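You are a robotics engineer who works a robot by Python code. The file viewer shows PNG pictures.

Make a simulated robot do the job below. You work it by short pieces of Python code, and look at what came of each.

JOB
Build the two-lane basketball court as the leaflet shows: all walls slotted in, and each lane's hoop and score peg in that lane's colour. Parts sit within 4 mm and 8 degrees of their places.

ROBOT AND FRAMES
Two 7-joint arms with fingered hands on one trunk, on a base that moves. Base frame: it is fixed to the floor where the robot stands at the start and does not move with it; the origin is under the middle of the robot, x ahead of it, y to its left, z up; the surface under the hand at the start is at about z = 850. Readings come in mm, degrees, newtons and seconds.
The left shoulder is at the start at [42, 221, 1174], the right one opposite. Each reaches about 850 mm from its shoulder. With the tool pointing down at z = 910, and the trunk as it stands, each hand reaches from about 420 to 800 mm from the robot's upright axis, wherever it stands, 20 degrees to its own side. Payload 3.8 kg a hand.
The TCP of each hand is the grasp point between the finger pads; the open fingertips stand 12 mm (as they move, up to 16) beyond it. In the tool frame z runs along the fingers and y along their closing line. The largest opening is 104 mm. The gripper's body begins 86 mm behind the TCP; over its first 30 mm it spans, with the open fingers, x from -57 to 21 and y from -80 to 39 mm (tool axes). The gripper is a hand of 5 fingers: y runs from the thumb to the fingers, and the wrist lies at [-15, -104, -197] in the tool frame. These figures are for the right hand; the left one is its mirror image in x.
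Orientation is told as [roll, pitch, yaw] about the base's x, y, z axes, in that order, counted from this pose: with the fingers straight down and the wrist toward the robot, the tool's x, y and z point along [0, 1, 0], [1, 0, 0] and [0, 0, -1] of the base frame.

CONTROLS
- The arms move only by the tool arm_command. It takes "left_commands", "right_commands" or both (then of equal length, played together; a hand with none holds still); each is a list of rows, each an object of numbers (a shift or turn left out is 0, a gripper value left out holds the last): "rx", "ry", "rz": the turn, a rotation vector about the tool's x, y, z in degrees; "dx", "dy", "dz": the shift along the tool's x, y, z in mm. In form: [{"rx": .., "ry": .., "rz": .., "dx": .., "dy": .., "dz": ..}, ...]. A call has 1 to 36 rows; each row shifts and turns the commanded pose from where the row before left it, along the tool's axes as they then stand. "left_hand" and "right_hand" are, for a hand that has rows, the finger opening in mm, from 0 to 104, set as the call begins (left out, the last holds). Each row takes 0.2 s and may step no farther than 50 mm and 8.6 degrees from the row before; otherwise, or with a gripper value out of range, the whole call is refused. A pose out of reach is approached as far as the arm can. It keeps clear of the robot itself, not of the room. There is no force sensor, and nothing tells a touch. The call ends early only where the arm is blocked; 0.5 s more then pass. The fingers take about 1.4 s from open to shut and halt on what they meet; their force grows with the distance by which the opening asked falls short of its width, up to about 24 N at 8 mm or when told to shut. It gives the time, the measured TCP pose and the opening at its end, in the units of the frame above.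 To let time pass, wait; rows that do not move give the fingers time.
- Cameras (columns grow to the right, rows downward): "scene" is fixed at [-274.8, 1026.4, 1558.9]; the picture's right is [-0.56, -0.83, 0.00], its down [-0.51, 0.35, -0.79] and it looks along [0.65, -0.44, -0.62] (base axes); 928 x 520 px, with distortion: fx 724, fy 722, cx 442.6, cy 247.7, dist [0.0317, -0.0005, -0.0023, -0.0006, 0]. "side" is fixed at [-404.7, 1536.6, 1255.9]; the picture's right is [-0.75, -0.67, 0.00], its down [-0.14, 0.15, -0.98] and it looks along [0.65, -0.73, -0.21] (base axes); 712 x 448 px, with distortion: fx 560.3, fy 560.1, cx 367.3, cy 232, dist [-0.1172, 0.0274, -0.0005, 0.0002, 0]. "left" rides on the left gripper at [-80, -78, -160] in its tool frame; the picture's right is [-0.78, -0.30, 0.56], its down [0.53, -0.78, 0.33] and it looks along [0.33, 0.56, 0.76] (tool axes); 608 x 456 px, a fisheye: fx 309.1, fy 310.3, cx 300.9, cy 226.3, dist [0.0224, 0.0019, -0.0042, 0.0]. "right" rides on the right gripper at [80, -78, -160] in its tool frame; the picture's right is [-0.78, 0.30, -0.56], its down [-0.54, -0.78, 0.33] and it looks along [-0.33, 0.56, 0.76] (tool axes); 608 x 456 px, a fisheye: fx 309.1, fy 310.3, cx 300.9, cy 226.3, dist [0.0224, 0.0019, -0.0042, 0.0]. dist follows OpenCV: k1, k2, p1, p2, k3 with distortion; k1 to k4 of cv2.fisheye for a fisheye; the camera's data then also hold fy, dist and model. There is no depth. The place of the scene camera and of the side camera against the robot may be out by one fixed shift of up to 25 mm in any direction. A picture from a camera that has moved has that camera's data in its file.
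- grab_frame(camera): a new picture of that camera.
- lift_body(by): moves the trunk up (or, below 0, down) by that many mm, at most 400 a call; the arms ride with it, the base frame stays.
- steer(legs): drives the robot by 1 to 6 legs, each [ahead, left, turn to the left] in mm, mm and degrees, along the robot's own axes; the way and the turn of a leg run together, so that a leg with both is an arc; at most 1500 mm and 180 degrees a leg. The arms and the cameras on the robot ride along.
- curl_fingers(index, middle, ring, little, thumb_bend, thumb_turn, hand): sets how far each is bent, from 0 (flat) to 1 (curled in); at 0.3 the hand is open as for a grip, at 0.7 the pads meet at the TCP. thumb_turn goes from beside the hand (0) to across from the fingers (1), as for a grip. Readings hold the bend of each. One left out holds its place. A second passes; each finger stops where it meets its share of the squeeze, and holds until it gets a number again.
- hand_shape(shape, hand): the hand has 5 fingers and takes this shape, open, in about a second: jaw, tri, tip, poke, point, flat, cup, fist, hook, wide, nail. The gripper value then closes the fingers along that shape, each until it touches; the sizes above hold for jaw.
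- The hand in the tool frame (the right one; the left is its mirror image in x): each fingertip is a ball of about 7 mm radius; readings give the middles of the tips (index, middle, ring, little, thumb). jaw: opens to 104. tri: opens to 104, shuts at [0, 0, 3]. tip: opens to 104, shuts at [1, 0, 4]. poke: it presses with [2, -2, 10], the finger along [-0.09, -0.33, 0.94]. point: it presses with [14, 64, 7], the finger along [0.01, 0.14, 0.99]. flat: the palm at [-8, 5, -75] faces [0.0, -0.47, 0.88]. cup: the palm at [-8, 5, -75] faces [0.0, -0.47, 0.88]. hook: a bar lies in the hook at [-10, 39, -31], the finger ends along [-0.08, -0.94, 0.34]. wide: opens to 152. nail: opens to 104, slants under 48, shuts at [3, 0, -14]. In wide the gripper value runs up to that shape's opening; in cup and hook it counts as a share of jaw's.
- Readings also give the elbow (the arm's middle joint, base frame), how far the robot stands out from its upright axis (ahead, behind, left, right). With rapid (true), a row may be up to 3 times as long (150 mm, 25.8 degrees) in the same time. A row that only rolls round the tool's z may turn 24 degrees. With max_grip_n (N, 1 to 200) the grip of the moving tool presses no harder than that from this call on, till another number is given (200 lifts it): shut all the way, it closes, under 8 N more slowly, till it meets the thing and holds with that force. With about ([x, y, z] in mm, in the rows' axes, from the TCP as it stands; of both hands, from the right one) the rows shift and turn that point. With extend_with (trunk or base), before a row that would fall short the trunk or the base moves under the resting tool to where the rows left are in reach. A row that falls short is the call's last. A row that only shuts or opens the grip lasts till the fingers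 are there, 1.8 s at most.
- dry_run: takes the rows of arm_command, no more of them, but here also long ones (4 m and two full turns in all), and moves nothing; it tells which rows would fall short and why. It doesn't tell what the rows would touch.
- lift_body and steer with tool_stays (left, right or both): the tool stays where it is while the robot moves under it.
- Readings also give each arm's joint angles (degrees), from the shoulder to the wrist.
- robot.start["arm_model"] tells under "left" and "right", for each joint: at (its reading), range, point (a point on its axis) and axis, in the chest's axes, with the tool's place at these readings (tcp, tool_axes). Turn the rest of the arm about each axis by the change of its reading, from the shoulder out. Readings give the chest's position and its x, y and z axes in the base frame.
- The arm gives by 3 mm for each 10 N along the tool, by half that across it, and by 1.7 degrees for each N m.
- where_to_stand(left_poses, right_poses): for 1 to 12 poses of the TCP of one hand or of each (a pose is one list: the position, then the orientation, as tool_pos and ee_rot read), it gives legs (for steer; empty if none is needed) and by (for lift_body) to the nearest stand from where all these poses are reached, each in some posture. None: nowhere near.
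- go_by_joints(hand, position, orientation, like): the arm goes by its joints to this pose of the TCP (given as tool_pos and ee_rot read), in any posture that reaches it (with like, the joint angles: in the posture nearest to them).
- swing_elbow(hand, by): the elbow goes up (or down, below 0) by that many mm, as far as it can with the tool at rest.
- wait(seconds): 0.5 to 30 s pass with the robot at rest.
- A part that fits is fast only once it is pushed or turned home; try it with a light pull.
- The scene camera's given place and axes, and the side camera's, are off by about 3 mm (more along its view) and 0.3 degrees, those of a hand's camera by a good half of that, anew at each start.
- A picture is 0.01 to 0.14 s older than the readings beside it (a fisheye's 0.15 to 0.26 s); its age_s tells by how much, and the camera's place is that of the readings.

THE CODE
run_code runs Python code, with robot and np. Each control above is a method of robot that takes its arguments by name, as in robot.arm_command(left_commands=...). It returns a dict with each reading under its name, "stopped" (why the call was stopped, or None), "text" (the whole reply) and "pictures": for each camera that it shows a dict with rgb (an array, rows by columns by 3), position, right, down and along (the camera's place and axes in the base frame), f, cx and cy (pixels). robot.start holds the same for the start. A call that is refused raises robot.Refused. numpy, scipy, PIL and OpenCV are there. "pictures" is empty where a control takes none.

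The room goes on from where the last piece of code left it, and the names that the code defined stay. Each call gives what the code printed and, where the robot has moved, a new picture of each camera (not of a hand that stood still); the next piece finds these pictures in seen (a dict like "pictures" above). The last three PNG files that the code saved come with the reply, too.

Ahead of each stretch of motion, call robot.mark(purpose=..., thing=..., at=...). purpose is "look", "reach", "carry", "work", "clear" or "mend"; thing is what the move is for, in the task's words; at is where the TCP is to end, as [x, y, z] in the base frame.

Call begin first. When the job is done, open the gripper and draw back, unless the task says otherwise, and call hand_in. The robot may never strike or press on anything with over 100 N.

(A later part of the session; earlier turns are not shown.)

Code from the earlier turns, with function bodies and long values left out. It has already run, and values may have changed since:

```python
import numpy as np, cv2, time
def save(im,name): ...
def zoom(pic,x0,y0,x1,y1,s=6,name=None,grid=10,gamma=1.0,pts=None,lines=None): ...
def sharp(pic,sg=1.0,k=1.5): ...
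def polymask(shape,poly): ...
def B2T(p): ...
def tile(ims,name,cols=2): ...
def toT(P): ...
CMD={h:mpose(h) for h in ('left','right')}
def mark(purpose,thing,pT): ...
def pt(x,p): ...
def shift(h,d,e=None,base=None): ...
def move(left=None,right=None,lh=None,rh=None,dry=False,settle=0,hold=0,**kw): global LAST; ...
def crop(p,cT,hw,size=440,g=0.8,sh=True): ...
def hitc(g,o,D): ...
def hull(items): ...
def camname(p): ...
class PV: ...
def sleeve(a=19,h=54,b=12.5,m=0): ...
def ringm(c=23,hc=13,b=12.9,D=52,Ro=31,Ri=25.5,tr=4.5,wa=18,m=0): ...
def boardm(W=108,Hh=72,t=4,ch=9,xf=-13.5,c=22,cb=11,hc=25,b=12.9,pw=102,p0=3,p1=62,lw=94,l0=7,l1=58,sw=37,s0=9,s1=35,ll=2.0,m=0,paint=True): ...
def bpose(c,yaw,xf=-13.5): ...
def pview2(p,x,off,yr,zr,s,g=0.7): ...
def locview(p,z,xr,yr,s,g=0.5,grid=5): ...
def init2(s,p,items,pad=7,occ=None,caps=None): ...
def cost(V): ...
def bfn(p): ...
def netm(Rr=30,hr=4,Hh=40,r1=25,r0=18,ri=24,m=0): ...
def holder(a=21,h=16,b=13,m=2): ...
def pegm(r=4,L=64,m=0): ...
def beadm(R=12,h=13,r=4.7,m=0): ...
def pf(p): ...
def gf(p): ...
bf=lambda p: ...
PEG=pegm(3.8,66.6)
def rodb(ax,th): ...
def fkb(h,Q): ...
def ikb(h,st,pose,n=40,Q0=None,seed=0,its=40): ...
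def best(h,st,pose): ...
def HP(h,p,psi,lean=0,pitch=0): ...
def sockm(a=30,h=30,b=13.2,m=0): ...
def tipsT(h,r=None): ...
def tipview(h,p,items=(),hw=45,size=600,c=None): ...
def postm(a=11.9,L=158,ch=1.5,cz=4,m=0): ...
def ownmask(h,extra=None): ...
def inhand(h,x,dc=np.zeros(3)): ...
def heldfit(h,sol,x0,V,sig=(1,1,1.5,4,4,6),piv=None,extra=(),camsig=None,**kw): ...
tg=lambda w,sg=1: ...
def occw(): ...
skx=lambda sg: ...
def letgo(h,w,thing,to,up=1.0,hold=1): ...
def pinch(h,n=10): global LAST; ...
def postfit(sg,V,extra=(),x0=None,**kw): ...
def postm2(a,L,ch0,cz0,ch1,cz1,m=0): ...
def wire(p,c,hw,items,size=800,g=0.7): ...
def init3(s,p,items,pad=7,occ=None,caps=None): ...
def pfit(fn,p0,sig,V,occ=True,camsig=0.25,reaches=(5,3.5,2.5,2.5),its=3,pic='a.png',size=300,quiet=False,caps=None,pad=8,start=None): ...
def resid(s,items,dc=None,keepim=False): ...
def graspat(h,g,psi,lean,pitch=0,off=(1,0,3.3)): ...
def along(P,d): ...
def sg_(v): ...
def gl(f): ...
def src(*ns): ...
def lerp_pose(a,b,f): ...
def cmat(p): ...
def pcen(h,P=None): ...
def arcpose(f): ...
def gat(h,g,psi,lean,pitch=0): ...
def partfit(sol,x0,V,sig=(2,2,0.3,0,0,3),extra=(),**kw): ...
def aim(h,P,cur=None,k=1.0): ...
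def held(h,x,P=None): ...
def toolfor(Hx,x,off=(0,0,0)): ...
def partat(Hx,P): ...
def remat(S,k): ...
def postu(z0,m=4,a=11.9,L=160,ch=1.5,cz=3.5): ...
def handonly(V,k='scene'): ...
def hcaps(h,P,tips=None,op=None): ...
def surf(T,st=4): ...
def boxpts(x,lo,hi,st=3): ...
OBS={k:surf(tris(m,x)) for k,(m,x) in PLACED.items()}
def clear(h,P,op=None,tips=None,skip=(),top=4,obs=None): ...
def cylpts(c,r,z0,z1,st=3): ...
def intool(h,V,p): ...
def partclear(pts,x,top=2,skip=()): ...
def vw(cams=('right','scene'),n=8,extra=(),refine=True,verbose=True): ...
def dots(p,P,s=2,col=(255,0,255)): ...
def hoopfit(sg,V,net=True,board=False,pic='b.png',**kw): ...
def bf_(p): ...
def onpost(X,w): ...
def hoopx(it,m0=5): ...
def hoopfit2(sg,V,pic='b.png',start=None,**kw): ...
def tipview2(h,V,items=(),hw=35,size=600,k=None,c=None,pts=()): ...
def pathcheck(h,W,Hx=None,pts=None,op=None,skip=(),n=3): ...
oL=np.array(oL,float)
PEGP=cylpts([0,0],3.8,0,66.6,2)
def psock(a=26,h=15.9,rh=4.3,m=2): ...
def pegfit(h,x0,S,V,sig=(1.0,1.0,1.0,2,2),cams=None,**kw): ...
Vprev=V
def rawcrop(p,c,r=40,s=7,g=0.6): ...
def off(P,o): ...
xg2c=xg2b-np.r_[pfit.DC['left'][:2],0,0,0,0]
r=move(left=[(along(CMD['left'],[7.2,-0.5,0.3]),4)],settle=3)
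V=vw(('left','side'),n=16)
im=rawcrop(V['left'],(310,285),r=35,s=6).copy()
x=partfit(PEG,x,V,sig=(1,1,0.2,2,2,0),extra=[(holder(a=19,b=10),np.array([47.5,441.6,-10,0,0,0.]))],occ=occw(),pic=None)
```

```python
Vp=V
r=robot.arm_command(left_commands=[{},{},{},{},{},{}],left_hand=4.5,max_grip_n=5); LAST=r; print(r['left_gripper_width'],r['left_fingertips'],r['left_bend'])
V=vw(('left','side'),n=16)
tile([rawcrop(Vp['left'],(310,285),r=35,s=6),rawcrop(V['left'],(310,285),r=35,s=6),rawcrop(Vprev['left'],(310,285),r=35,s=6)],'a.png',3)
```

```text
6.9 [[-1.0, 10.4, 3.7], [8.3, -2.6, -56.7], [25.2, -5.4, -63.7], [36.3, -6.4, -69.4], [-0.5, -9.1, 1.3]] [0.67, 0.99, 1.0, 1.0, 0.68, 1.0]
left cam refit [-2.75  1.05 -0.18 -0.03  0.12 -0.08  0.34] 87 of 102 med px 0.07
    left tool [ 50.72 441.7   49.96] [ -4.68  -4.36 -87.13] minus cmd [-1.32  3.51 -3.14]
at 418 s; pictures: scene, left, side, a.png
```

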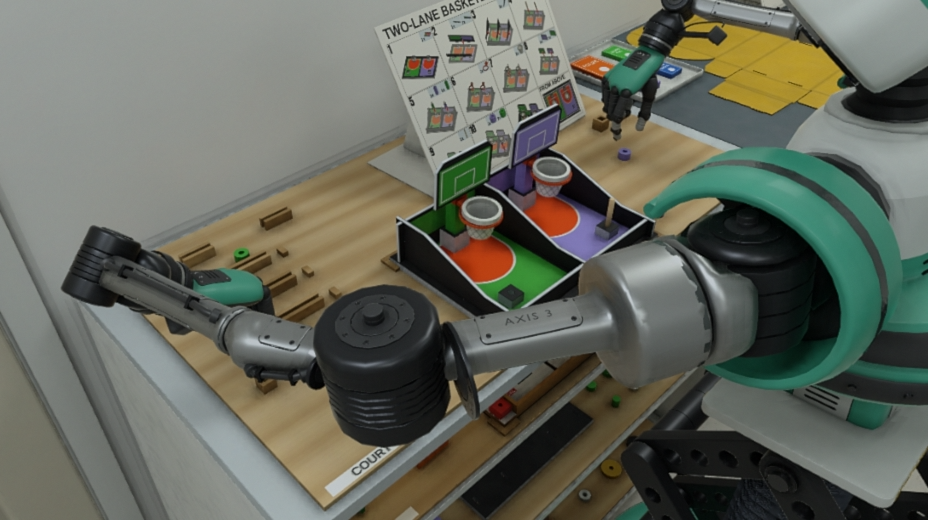

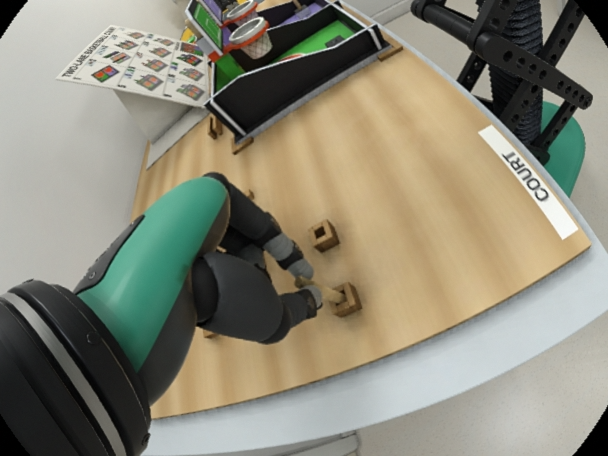

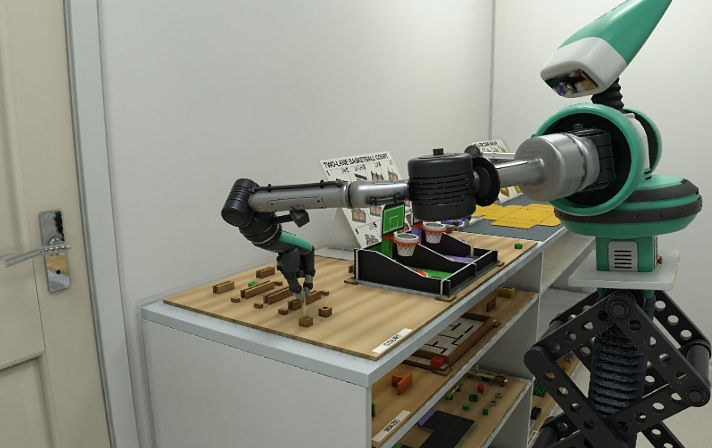

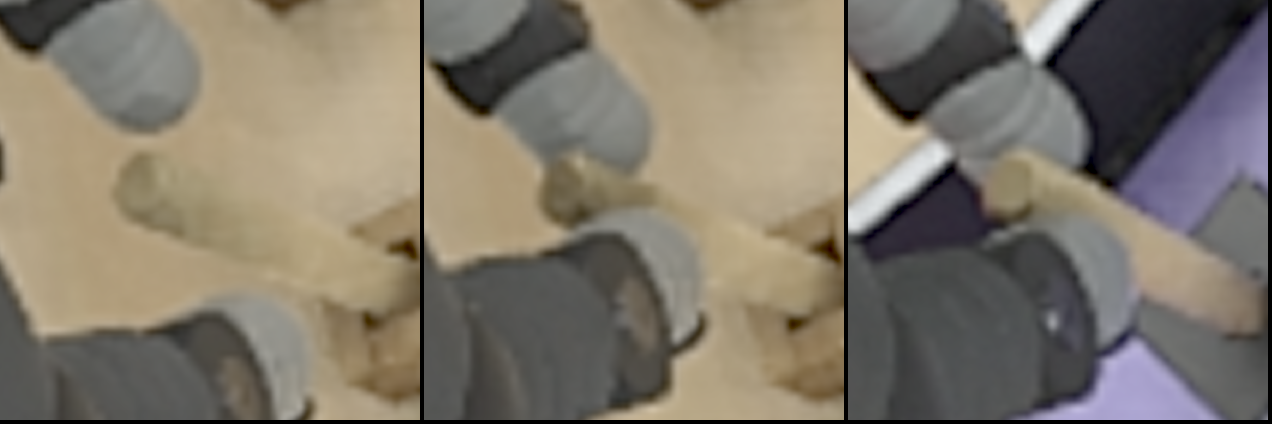

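```python
mark('carry','second score peg',[-65.2,112.2,60])
Vp=V; xg2d=x-np.r_[pfit.DC['left'][:2]*0.5,0,0,0,0]; Hg=held('left',xg2d,V['left']['tool'])
r=move(left=[(shift('left',[0.7,0,9]),4.5)],settle=4); print(r['left_fingertips'],r['left_bend'])
V=vw(('left','side'),n=16)
a=rawcrop(Vp['left'],(310,280),r=35,s=6); b=rawcrop(V['left'],(310,280),r=35,s=6)
tile([a,b,np.clip(128+3*(b.astype(float)-a),0,255),crop(Vp['side'],[47,441,30],50,size=420),crop(V['side'],[47,441,30],50,size=420)],'a.png',3)
```

```text
8 rows t 419.3 stopped None chest [-67.2, 359.2, 1178.5] base [-65.7, 360.7, 10.0]
  left T [ 54.4 440.3  60.2] [ -4.6  -4.5 -87.1] off cmd [ 1.7  2.1 -1.9] [ 0.1 -0.1 -0.1] open 6.9 q [87, 64, -86, 53, 130, -94, -97]
  elbows [[-235.0, 471.0, 281.0]]
[[-1.0, 10.4, 3.7], [8.3, -2.2, -56.6], [25.2, -5.4, -63.7], [37.3, -6.4, -68.3], [-0.5, -9.1, 1.3]] [0.67, 1.0, 1.0, 1.0, 0.68, 1.0]
left cam refit [-2.1   0.83 -1.28  0.14  0.04 -0.07  0.38] 104 of 114 med px 0.1
    left tool [ 51.66 441.63  58.7 ] [ -4.63  -4.35 -87.17] minus cmd [-1.09  3.43 -3.4 ]
at 419 s; pictures: scene, left, side, a.png
```

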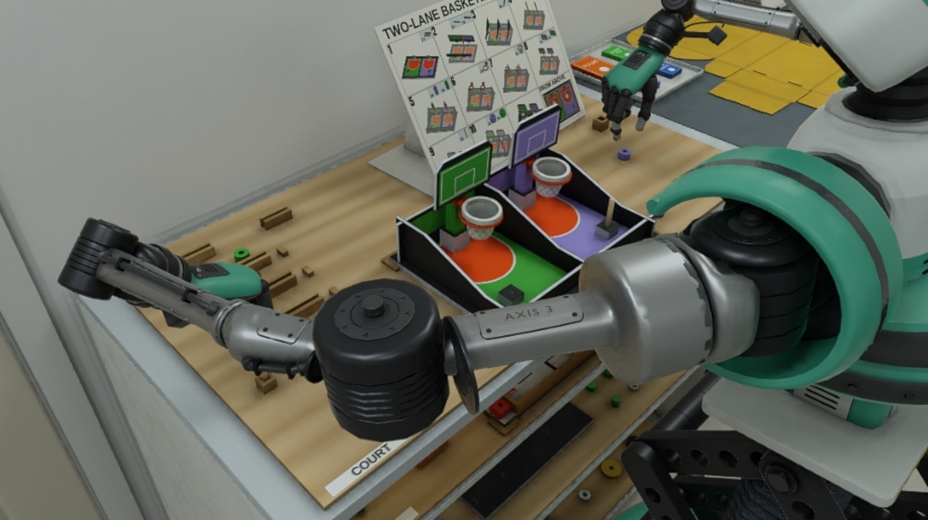

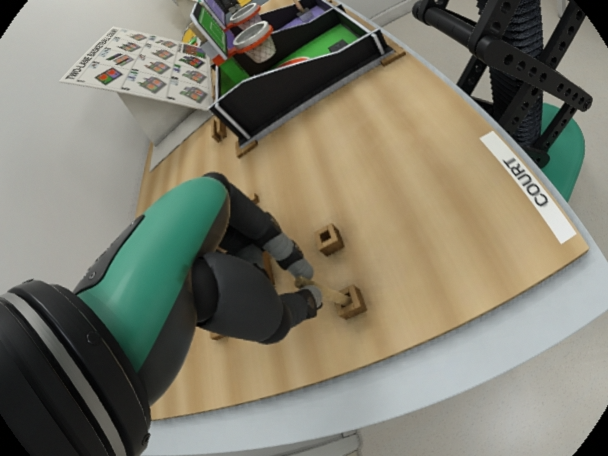

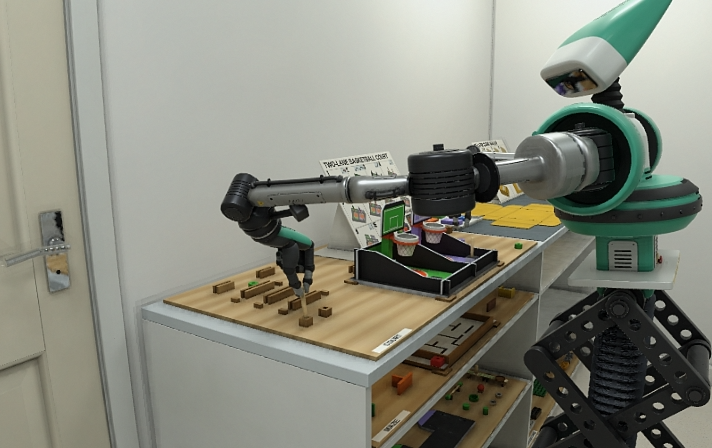

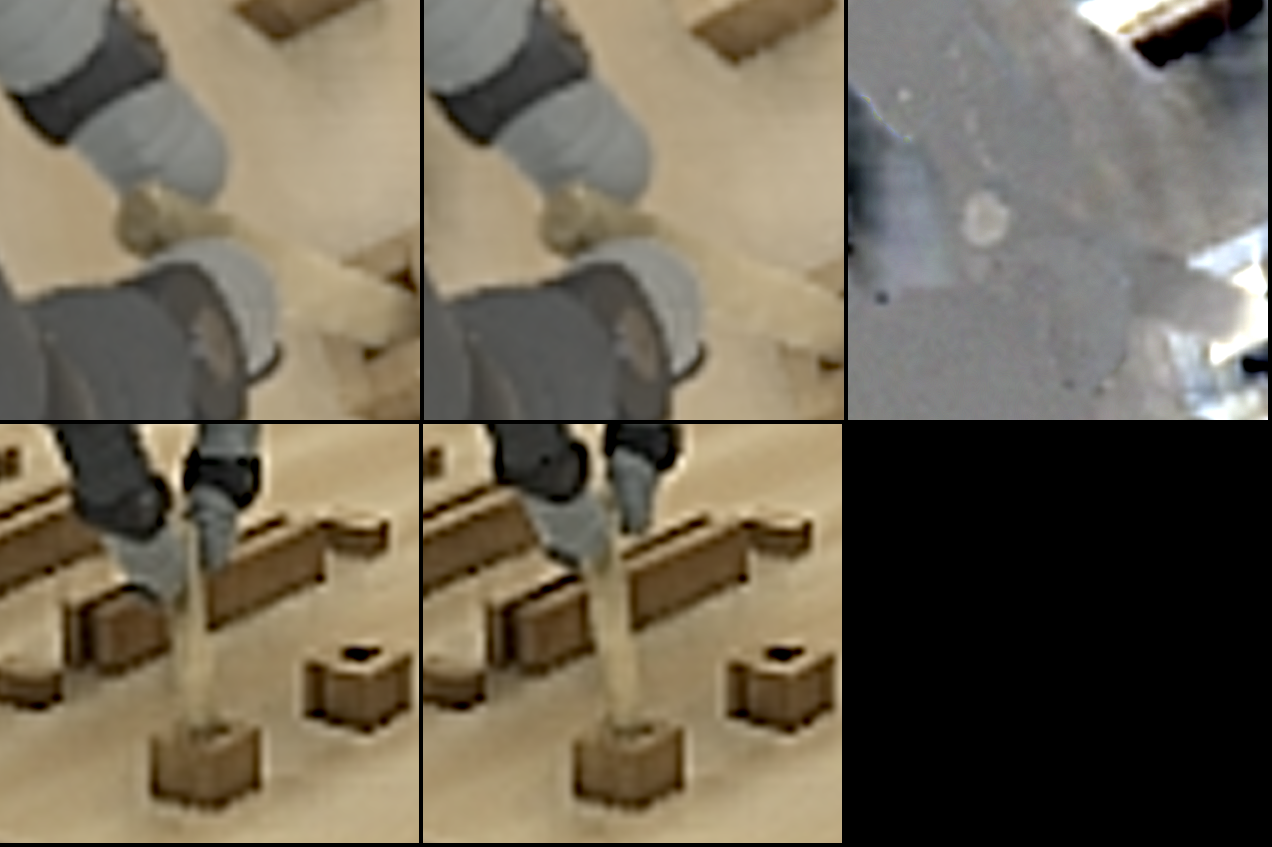

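```python
SL=np.array([-65.1,112.3,0]); OBS.pop('G2',None)
for yaw in (-23,-31,-38):
    Q=toolfor(Hg,[*SL[:2],0,0,0,yaw]); print(yaw,np.round(toT(Q)[1],1),np.round(best('left',(-427,1),Q)[0],1),clear('left',Q,op=24,top=2))
W=[(shift('left',[1.5,0,22]),9,6),(toolfor(Hg,[20,385,45,0,0,-8],oL),28,30),(toolfor(Hg,[-64,205,52,0,0,-28],oL),42,45),(toolfor(Hg,[-65,118,48,0,0,-31],oL),34,14),(toolfor(Hg,[SL[0]+0.7,SL[1],15.45+10,0,0,-31],oL),12)]
pathcheck('left',W,Hg,PEGP,op=6,skip=('sock',))
```

```text
-23 [   1.4   -4.1 -110.6] 26.8 [(21.1, 'ringL', 'lit1'), (22.8, 'netL', 'lit1')]
-31 [   1.4   -4.1 -118.6] 30.3 [(23.2, 'sw1', 'th2'), (25.8, 'ringL', 'lit1')]
-38 [   1.4   -4.1 -125.6] 33.1 [(23.4, 'sw1', 'th2'), (29.7, 'fw', 'idx2')]
15 rows; hand (40.5, 'netL', 'lit1', 14, [-66.0, 114.0, 86.0]) part (20.1, 'sw1', 11, [-66.0, 158.0, 110.0]) 
 every row is in reach
left fingertips at the last pose, as now bent (base frame): [[269.0, 523.0, 951.0], [282.0, 536.0, 1011.0], [299.0, 534.0, 1018.0], [310.0, 531.0, 1024.0], [276.0, 540.0, 952.0]]
at 419 s; pictures: scene, side
```

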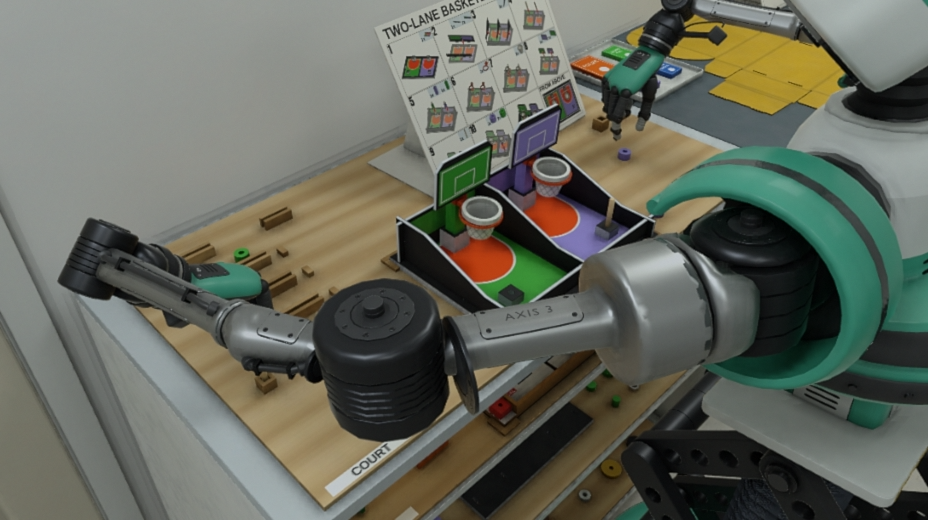

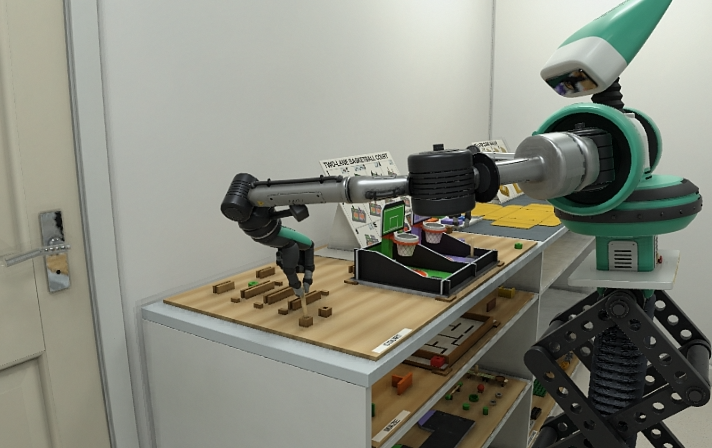

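```python
mark('carry','second score peg',B2T(W[-1][0][0]))
r=move(left=W,settle=3); print(r['left_fingertips'])
V=vw(('left','right','scene','side'))
x0=partat(Hg,V['left']['tool']); print(np.round(x0,2))
xp,p=pegfit('left',x0,SL,V,sig=(1,1,1.0,3,3))
tile([wire(V[k],[-65.5,112.2,40],50,[(PEG,xp)],size=400) for k in ('left','scene','side')],'b.png',3)
```

```text
18 rows t 423.0 stopped None chest [-68.2, 358.5, 1181.0] base [-65.7, 360.6, 10.0]
  left T [-63.5 112.2  85.9] [   1.3   -4.1 -118.4] off cmd [ 0.2  3.  -1.8] [-0.1  0.   0.2] open 6.9 q [87, 59, -85, 113, 122, -72, -72]
  elbows [[-221.0, 456.0, 283.0]]
[[-1.0, 10.4, 3.7], [8.3, -2.2, -56.6], [25.2, -5.4, -63.7], [37.3, -6.4, -68.3], [-0.5, -9.1, 1.3]]
left cam refit [-1.84  1.79  0.4   0.19 -0.05  0.06  0.04] 109 of 132 med px 0.06
    left tool [-65.57 114.33  84.86] [   1.34   -3.71 -118.43] minus cmd [-1.89  5.12 -2.86]
right cam refit [-0.06  0.49 -0.37 -0.07 -0.05  0.13  0.54] 112 of 180 med px 0.09
    right tool [  57.94 -336.14   48.9 ] [ 4.    0.31 80.07] minus cmd [-1.59  1.75  0.53]
scene cam refit [-1.03 -0.53 -0.49 -0.01  0.01 -0.01  0.22] 137 of 177 med px 0.06
[-64.   112.84  24.79   0.43   0.05 -30.82]
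   steps [0.84, 0.43, 0.3, 0.23]
 peg [-63.77, 112.6, 24.67, -0.08, -1.21, -30.82] sock [-64.82, 112.03, -0.39] 
 foot-hole [1.05 0.57 9.16] sd [0.39, 0.58, 0.72, 0.44, 0.31, 0.35, 0.4, 0.28] {'left': (2000, 5.4), 'side': (241, 14.6)} {'left': [0.4, 0.2, -0.1], 'right': [0.0, 0.0, 0.0], 'scene': [0.0, 0.0, 0.0], 'side': [-0.4, -0.3, 0.0]}
at 423 s; pictures: scene, left, side, a.png, b.png
```

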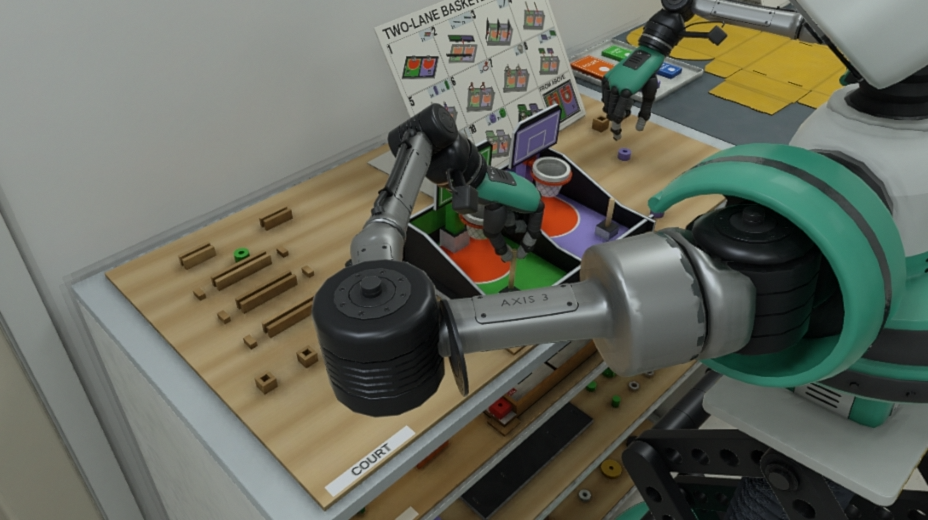

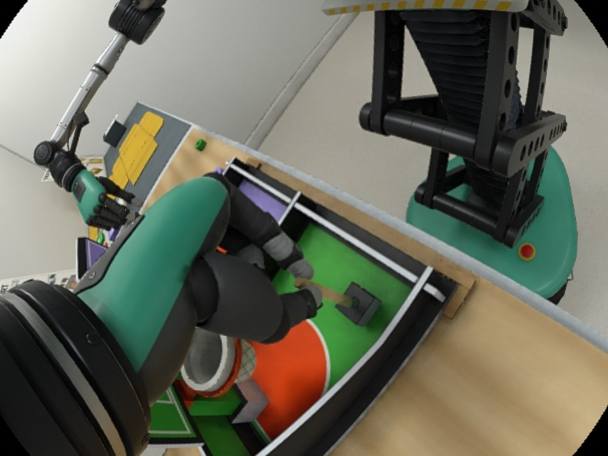

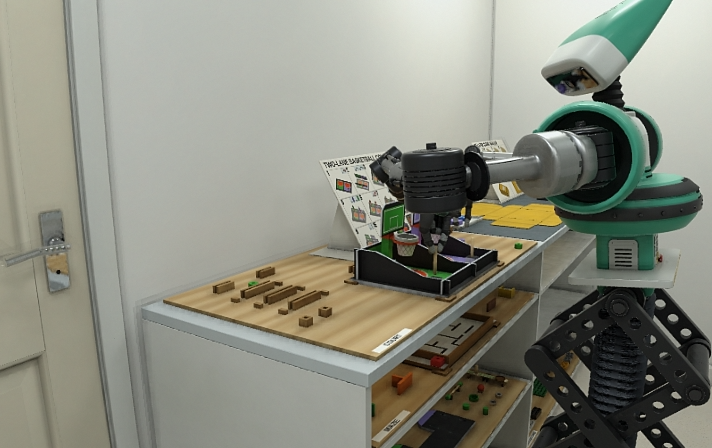

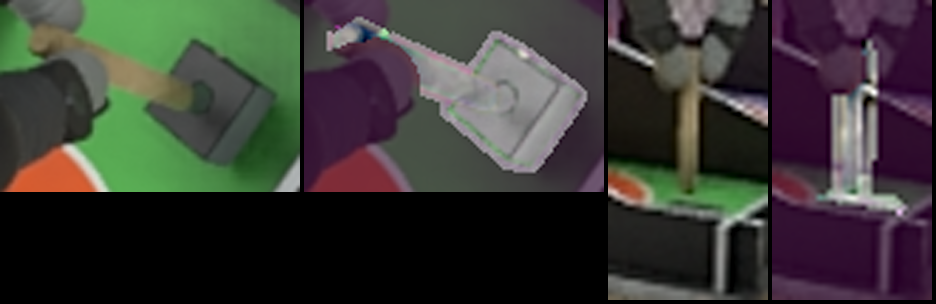

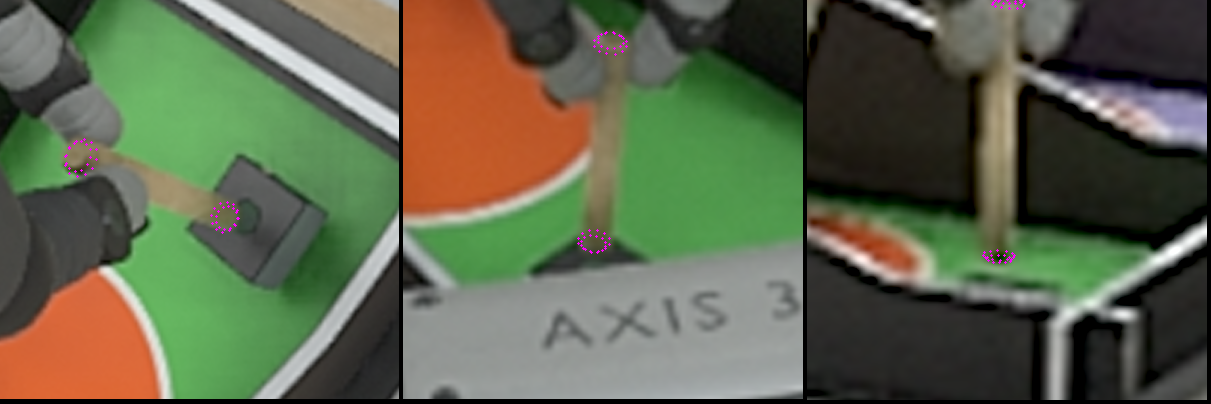

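```python
handonly(V); V['scene']['mask']=polymask((520,928),[(440,298.5),(585,279.5),(585,360),(440,360)])
xp,p=pegfit('left',xp,SL,V,sig=(1,1,1.0,3,3),cams=('left','scene','side'))
```

```text
steps [0.62, 0.26, 0.43, 0.12]
 peg [-64.02, 112.7, 24.87, 0.09, -1.25, -30.83] sock [-65.05, 112.03, -0.4] 
 foot-hole [1.03 0.67 9.37] sd [0.37, 0.57, 0.67, 0.46, 0.31, 0.32, 0.37, 0.27] {'left': (2002, 5.3), 'scene': (348, 8.2), 'side': (243, 15.4)} {'left': [0.2, 0.2, -0.2], 'scene': [0.4, 0.2, 0.0], 'side': [-0.5, -0.3, -0.0]}
at 423 s; pictures: a.png
```

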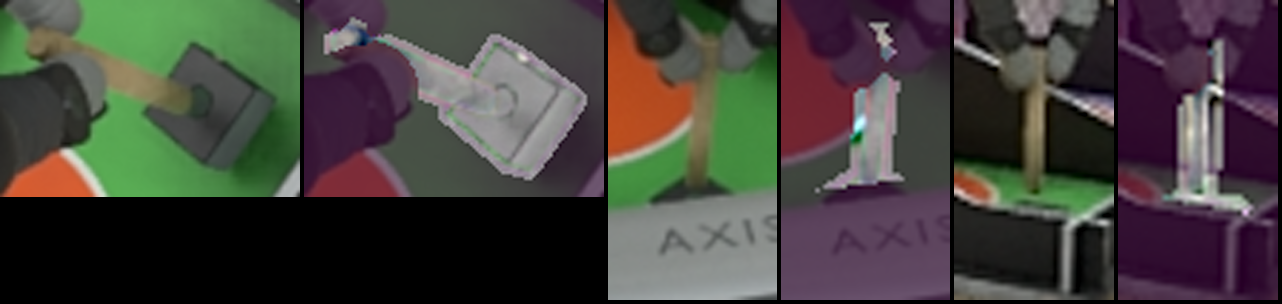

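```python
SL=np.array([p[5],p[6],0]); Hg=held('left',xp,V['left']['tool'])
xt=np.array([SL[0],SL[1],15.5+2.0,0,0,xp[5]])
r=move(left=[(aim('left',toolfor(Hg,xt),V['left']['tool']),4)],settle=3)
V=vw(('left','scene','side')); handonly(V); V['scene']['mask']=polymask((520,928),[(440,298.5),(585,279.5),(585,360),(440,360)])
x0=partat(Hg,V['left']['tool']); print(np.round(x0,2))
xp,p=pegfit('left',x0,SL,V,sig=(0.7,0.7,0.7,1.5,1.5))
tile([crop(V[k],[-65.5,112.2,20],22,size=500,g=0.6) for k in ('left','scene')],'b.png',2)
```

```text
5 rows t 424.1 stopped None chest [-68.1, 358.4, 1181.0] base [-65.7, 360.7, 10.0]
  left T [-63.4 111.3  77.8] [   0.4   -4.3 -118.9] off cmd [ 0.2  3.3 -2.6] [ 0.3 -0.1 -0.4] open 6.9 q [86, 58, -85, 112, 122, -72, -72]
  elbows [[-212.0, 452.0, 280.0]]
left cam refit [-1.56  2.39  0.13  0.22  0.03  0.04  0.06] 104 of 127 med px 0.06
    left tool [-65.87 113.09  77.39] [   0.37   -4.03 -118.69] minus cmd [-2.33  5.14 -2.99]
scene cam refit [-1.2  -0.3  -0.32 -0.01  0.01 -0.01  0.22] 146 of 184 med px 0.07
[-65.38 111.63  17.38  -0.27  -0.3  -31.16]
   steps [0.35, 0.41, 0.44, 0.12]
 peg [-65.42, 110.81, 17.5, -1.07, -0.55, -31.15] sock [-64.99, 111.88, -0.47] 
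 foot-hole [-0.43 -1.08  2.07] sd [0.32, 0.45, 0.52, 0.36, 0.27, 0.3, 0.37, 0.27] {'left': (2043, 6.2), 'scene': (307, 8.1), 'side': (198, 18.8)} {'left': [0.2, 0.2, 0.0], 'scene': [0.2, 0.2, -0.0], 'side': [-0.5, -0.3, 0.0]}
at 424 s; pictures: scene, left, side, a.png, b.png
```

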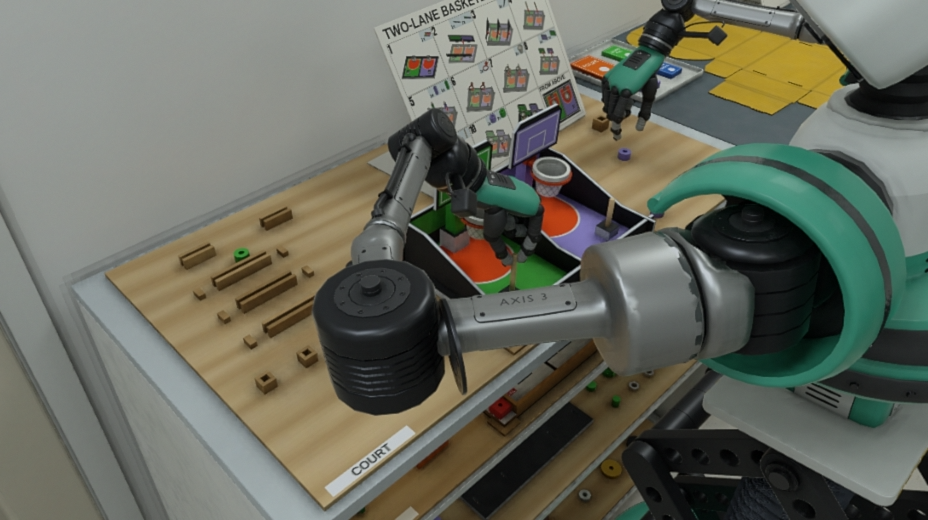

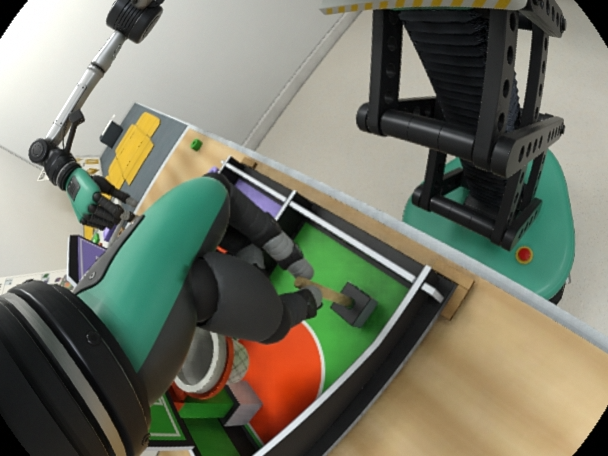

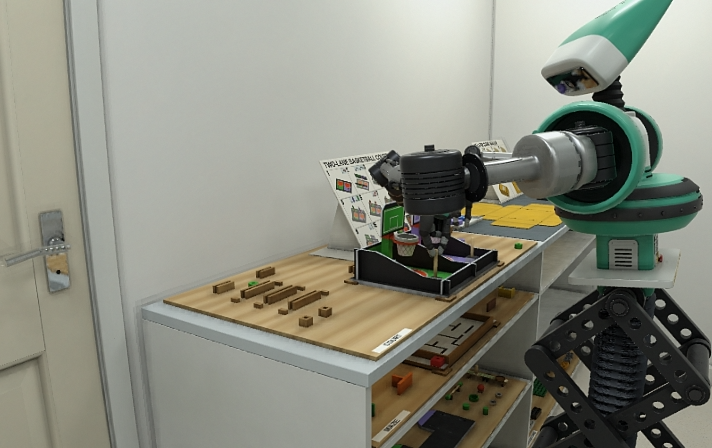

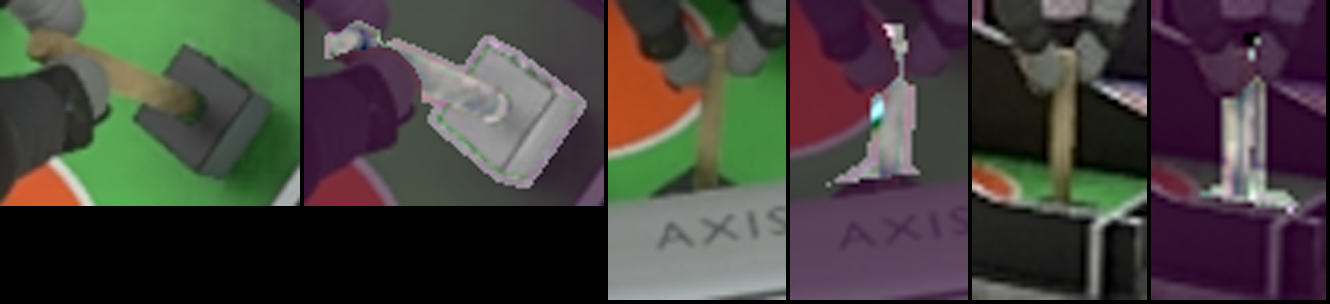

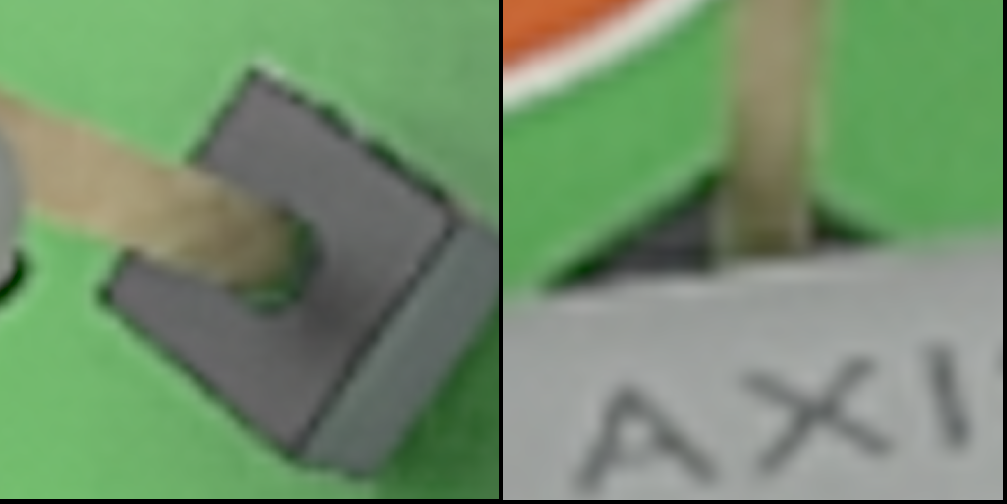

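```python
Hg=held('left',xp,V['left']['tool']); Vp=V
mark('work','second score peg',B2T(shift('left',[0.3,0.9,-17.5])[0]))
r=move(left=[(shift('left',[0.3,0.95,-0.3]),1.1),(shift('left',[0.3,0.95,-7.2]),2.4)],settle=2); print(r['left_fingertips'])
V=vw(('left','scene','side')); handonly(V); V['scene']['mask']=polymask((520,928),[(440,298.5),(585,279.5),(585,360),(440,360)])
x0=partat(Hg,V['left']['tool']); print(np.round(x0,2))
xp2,p=pegfit('left',x0,SL,V,sig=(1,1,1.5,2,2),pic=None)
a=rawcrop(Vp['left'],(325,290),r=42,s=6); b=rawcrop(V['left'],(325,290),r=42,s=6)
tile([a,b,np.clip(128+3*(b.astype(float)-a),0,255)],'a.png',3)
```

```text
7 rows t 425.6 stopped None chest [-68.1, 358.4, 1181.0] base [-65.7, 360.7, 10.0]
  left T [-63.9 111.8  71.3] [   0.4   -4.3 -118.9] off cmd [-0.7  2.9 -1.9] [ 0.3 -0.1 -0.4] open 6.9 q [85, 58, -86, 112, 122, -72, -73]
  elbows [[-215.0, 456.0, 276.0]]
[[-1.0, 10.4, 3.7], [8.3, -2.2, -56.6], [25.2, -5.4, -63.7], [37.3, -6.4, -68.3], [-0.5, -9.1, 1.3]]
left cam refit [-2.33  1.98  0.51  0.19  0.06 -0.03  0.03] 102 of 127 med px 0.08
    left tool [-65.05 114.28  70.45] [   0.39   -4.06 -118.66] minus cmd [-1.8   5.38 -2.73]
scene cam refit [-1.28 -0.14 -0.17 -0.01  0.01 -0.01  0.22] 149 of 185 med px 0.07
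[-64.59 111.96  10.55  -1.1   -0.57 -31.12]
   steps [1.25, 1.99, 2.17, 1.22, 1.54, 0.16, 0.66]
 peg [-65.53, 114.06, 10.35, -0.38, 1.33, -31.13] sock [-65.05, 112.0, -0.4] 
 foot-hole [-0.48  2.05 -5.15] sd [0.35, 0.55, 0.72, 0.65, 0.35, 0.31, 0.38, 0.27] {'left': (1931, 5.1), 'scene': (248, 9.2), 'side': (195, 11.4)} {'left': [0.2, 0.0, -0.2], 'scene': [0.3, 0.2, 0.1], 'side': [-0.5, -0.3, 0.1]}
at 426 s; pictures: scene, left, side, a.png
```

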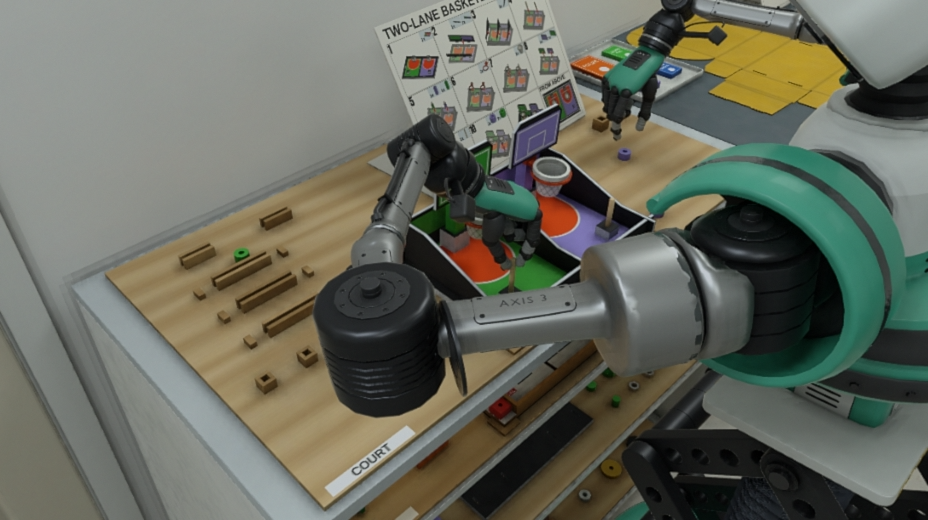

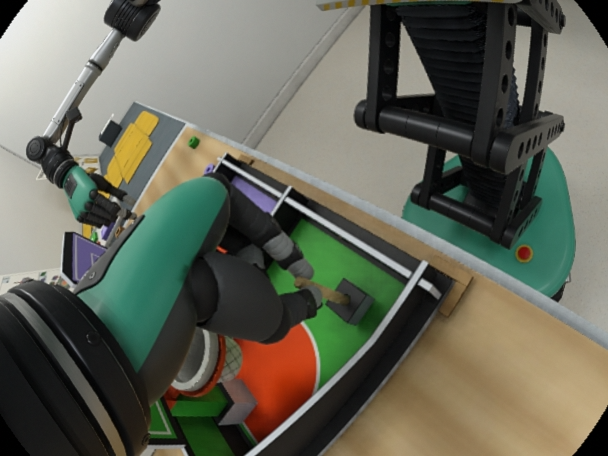

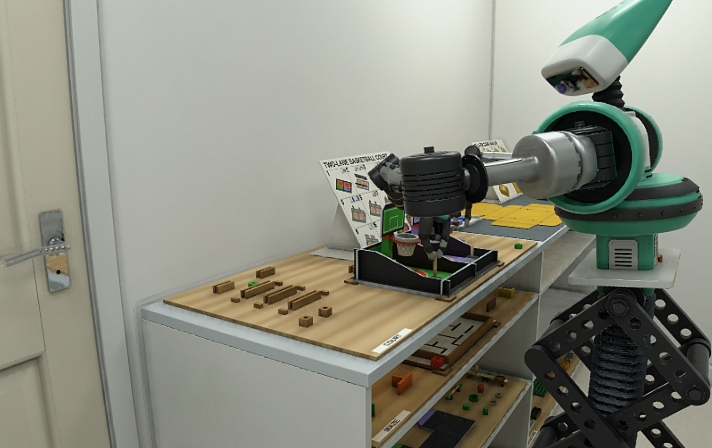

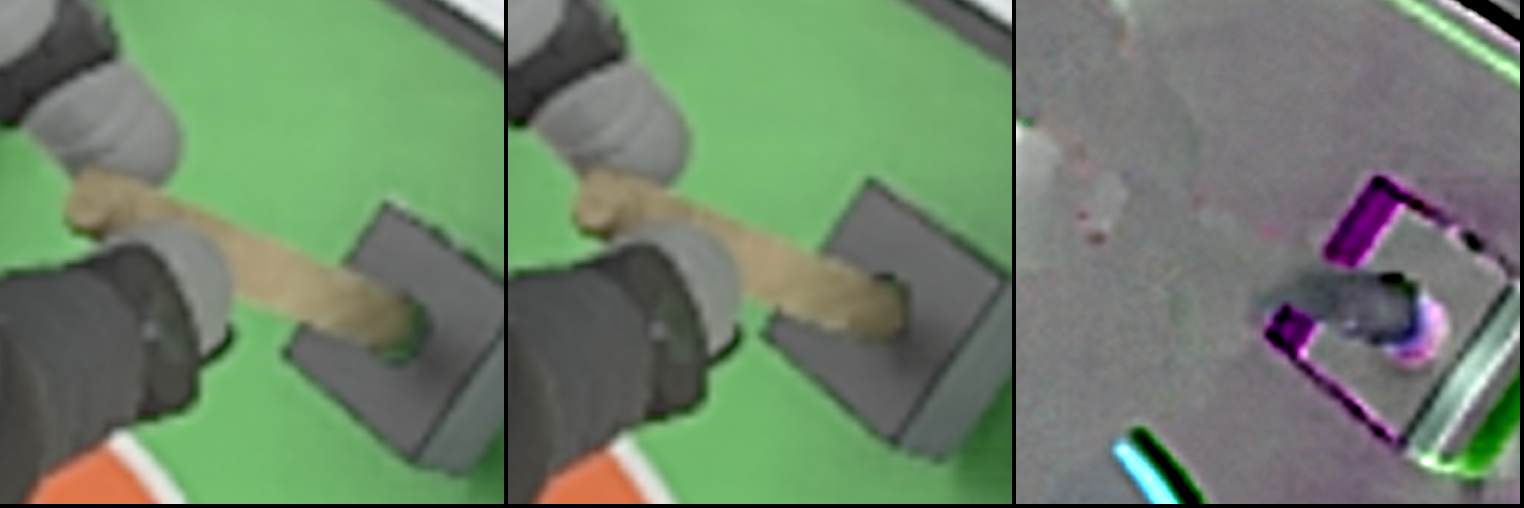

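```python
Vp=V
r=move(left=[(shift('left',[-0.3,-0.2,-11.6]),3)],settle=2); print(r['left_fingertips'])
V=vw(('left','scene','side')); handonly(V); V['scene']['mask']=polymask((520,928),[(440,298.5),(585,279.5),(585,360),(440,360)])
x0=partat(Hg,V['left']['tool']); print(np.round(x0,2))
a=rawcrop(Vp['left'],(325,290),r=42,s=6); b=rawcrop(V['left'],(325,290),r=42,s=6)
tile([a,b,np.clip(128+3*(b.astype(float)-a),0,255)],'a.png',3)
```

```text
7 rows t 427.1 stopped None chest [-68.2, 358.8, 1180.0] base [-65.7, 360.7, 10.0]
  left T [-63.2 110.3  60.1] [   0.5   -4.2 -118.9] off cmd [ 0.3  1.6 -1.5] [ 0.4 -0.  -0.4] open 6.9 q [87, 58, -88, 112, 122, -70, -74]
  elbows [[-210.0, 454.0, 278.0]]
[[-1.0, 10.4, 3.7], [8.3, -2.2, -56.6], [25.2, -5.4, -63.7], [37.3, -6.4, -68.3], [-0.5, -9.1, 1.3]]
left cam refit [-2.45  1.85  0.06  0.12  0.08  0.01  0.05] 99 of 122 med px 0.06
    left tool [-65.03 113.68  60.11] [   0.45   -4.01 -118.7 ] minus cmd [-1.49  4.99 -1.47]
scene cam refit [-1.23 -0.12 -0.1  -0.01  0.01 -0.01  0.22] 135 of 176 med px 0.07
[-64.5  111.38   0.22  -1.05  -0.63 -31.15]
at 427 s; pictures: scene, left, side, a.png
```

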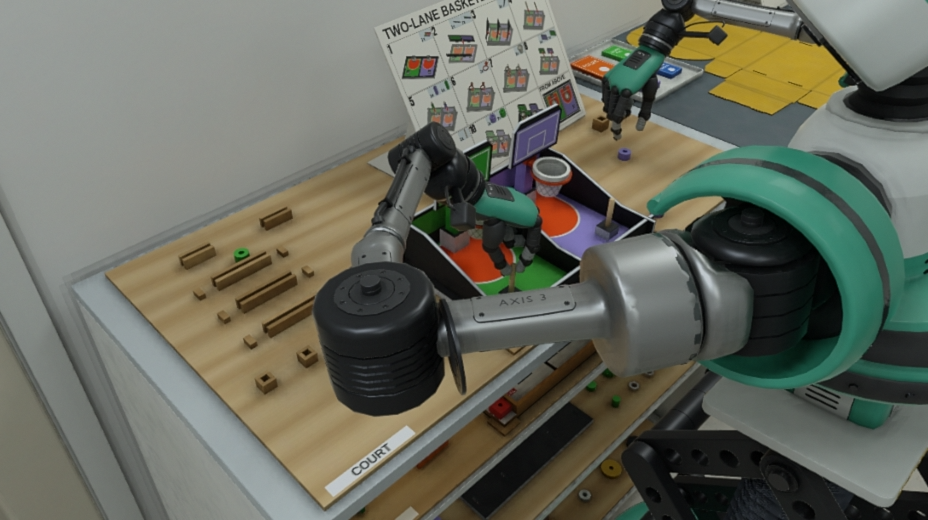

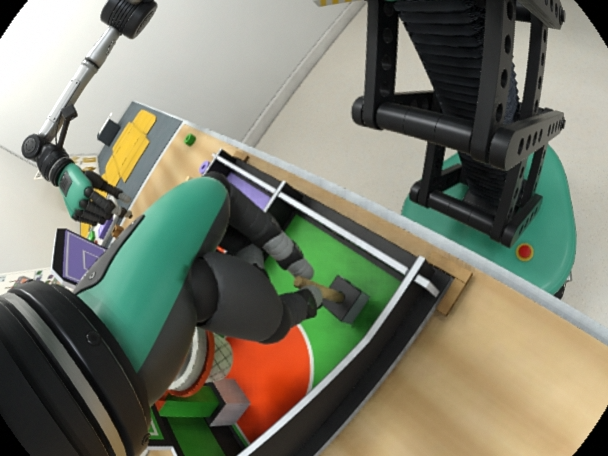

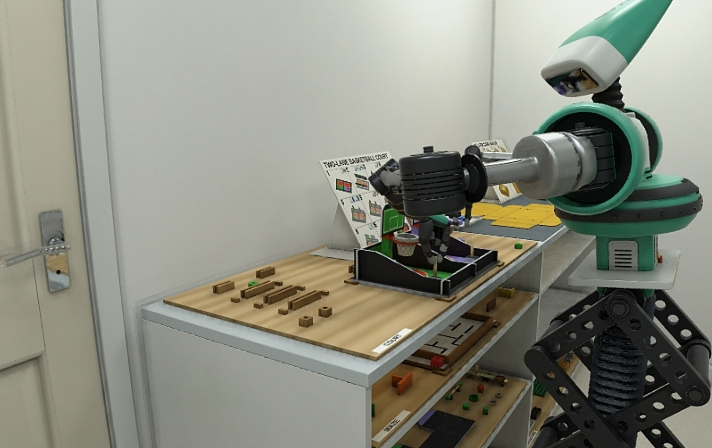

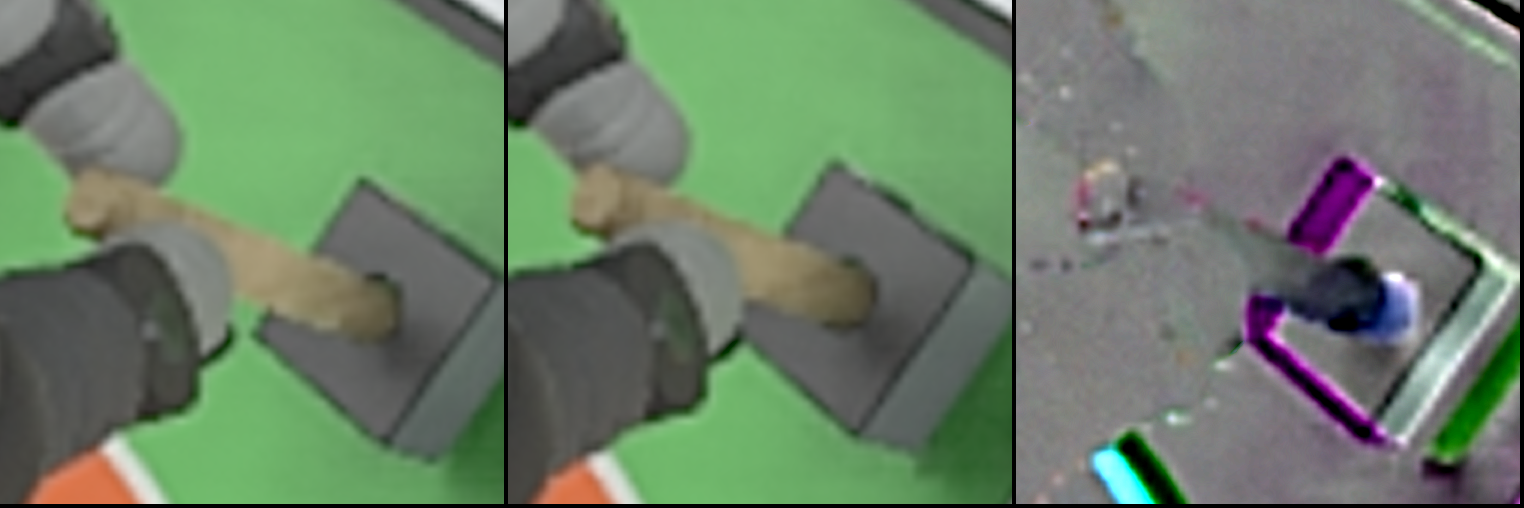

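```python
r=letgo('left',26,'second score peg',B2T(shift('left',[0,0,30])[0]),up=1.3)
V=vw(('left','scene','side'),n=16); handonly(V); V['scene']['mask']=polymask((520,928),[(440,298.5),(585,279.5),(585,360),(440,360)])
xpL,p=pegfit('left',np.r_[SL[:2],0,0,0,0],SL,V,sig=(1,1,2,2,2),pic='b.png')
OBS['pegL']=cylpts(SL[:2],3.9,15,67)
im=zoom(sharp(V['scene'],1.0,0.6),170,195,350,345,5,grid=10,gamma=0.8); save(im,'a.png')
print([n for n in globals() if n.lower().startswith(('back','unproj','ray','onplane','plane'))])
```

```text
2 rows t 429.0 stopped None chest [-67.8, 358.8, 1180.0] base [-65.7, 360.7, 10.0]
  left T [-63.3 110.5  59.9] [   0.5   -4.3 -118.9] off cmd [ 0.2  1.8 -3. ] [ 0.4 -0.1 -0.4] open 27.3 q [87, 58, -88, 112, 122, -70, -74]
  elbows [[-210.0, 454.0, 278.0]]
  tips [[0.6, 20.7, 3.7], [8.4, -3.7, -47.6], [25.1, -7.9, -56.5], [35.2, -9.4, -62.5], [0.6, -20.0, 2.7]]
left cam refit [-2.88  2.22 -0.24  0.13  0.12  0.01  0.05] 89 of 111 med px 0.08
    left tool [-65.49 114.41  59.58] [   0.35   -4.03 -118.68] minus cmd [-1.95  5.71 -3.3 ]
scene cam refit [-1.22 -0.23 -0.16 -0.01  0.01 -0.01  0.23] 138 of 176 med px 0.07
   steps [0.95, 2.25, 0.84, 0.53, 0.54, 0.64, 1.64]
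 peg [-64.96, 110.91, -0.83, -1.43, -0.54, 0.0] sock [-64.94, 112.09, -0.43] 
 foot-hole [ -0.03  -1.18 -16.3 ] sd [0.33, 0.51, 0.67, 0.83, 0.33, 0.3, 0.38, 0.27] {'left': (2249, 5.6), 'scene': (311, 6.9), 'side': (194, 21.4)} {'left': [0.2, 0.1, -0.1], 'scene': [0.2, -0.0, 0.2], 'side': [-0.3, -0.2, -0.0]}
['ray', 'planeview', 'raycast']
at 429 s; pictures: scene, left, side, b.png, a.png
```

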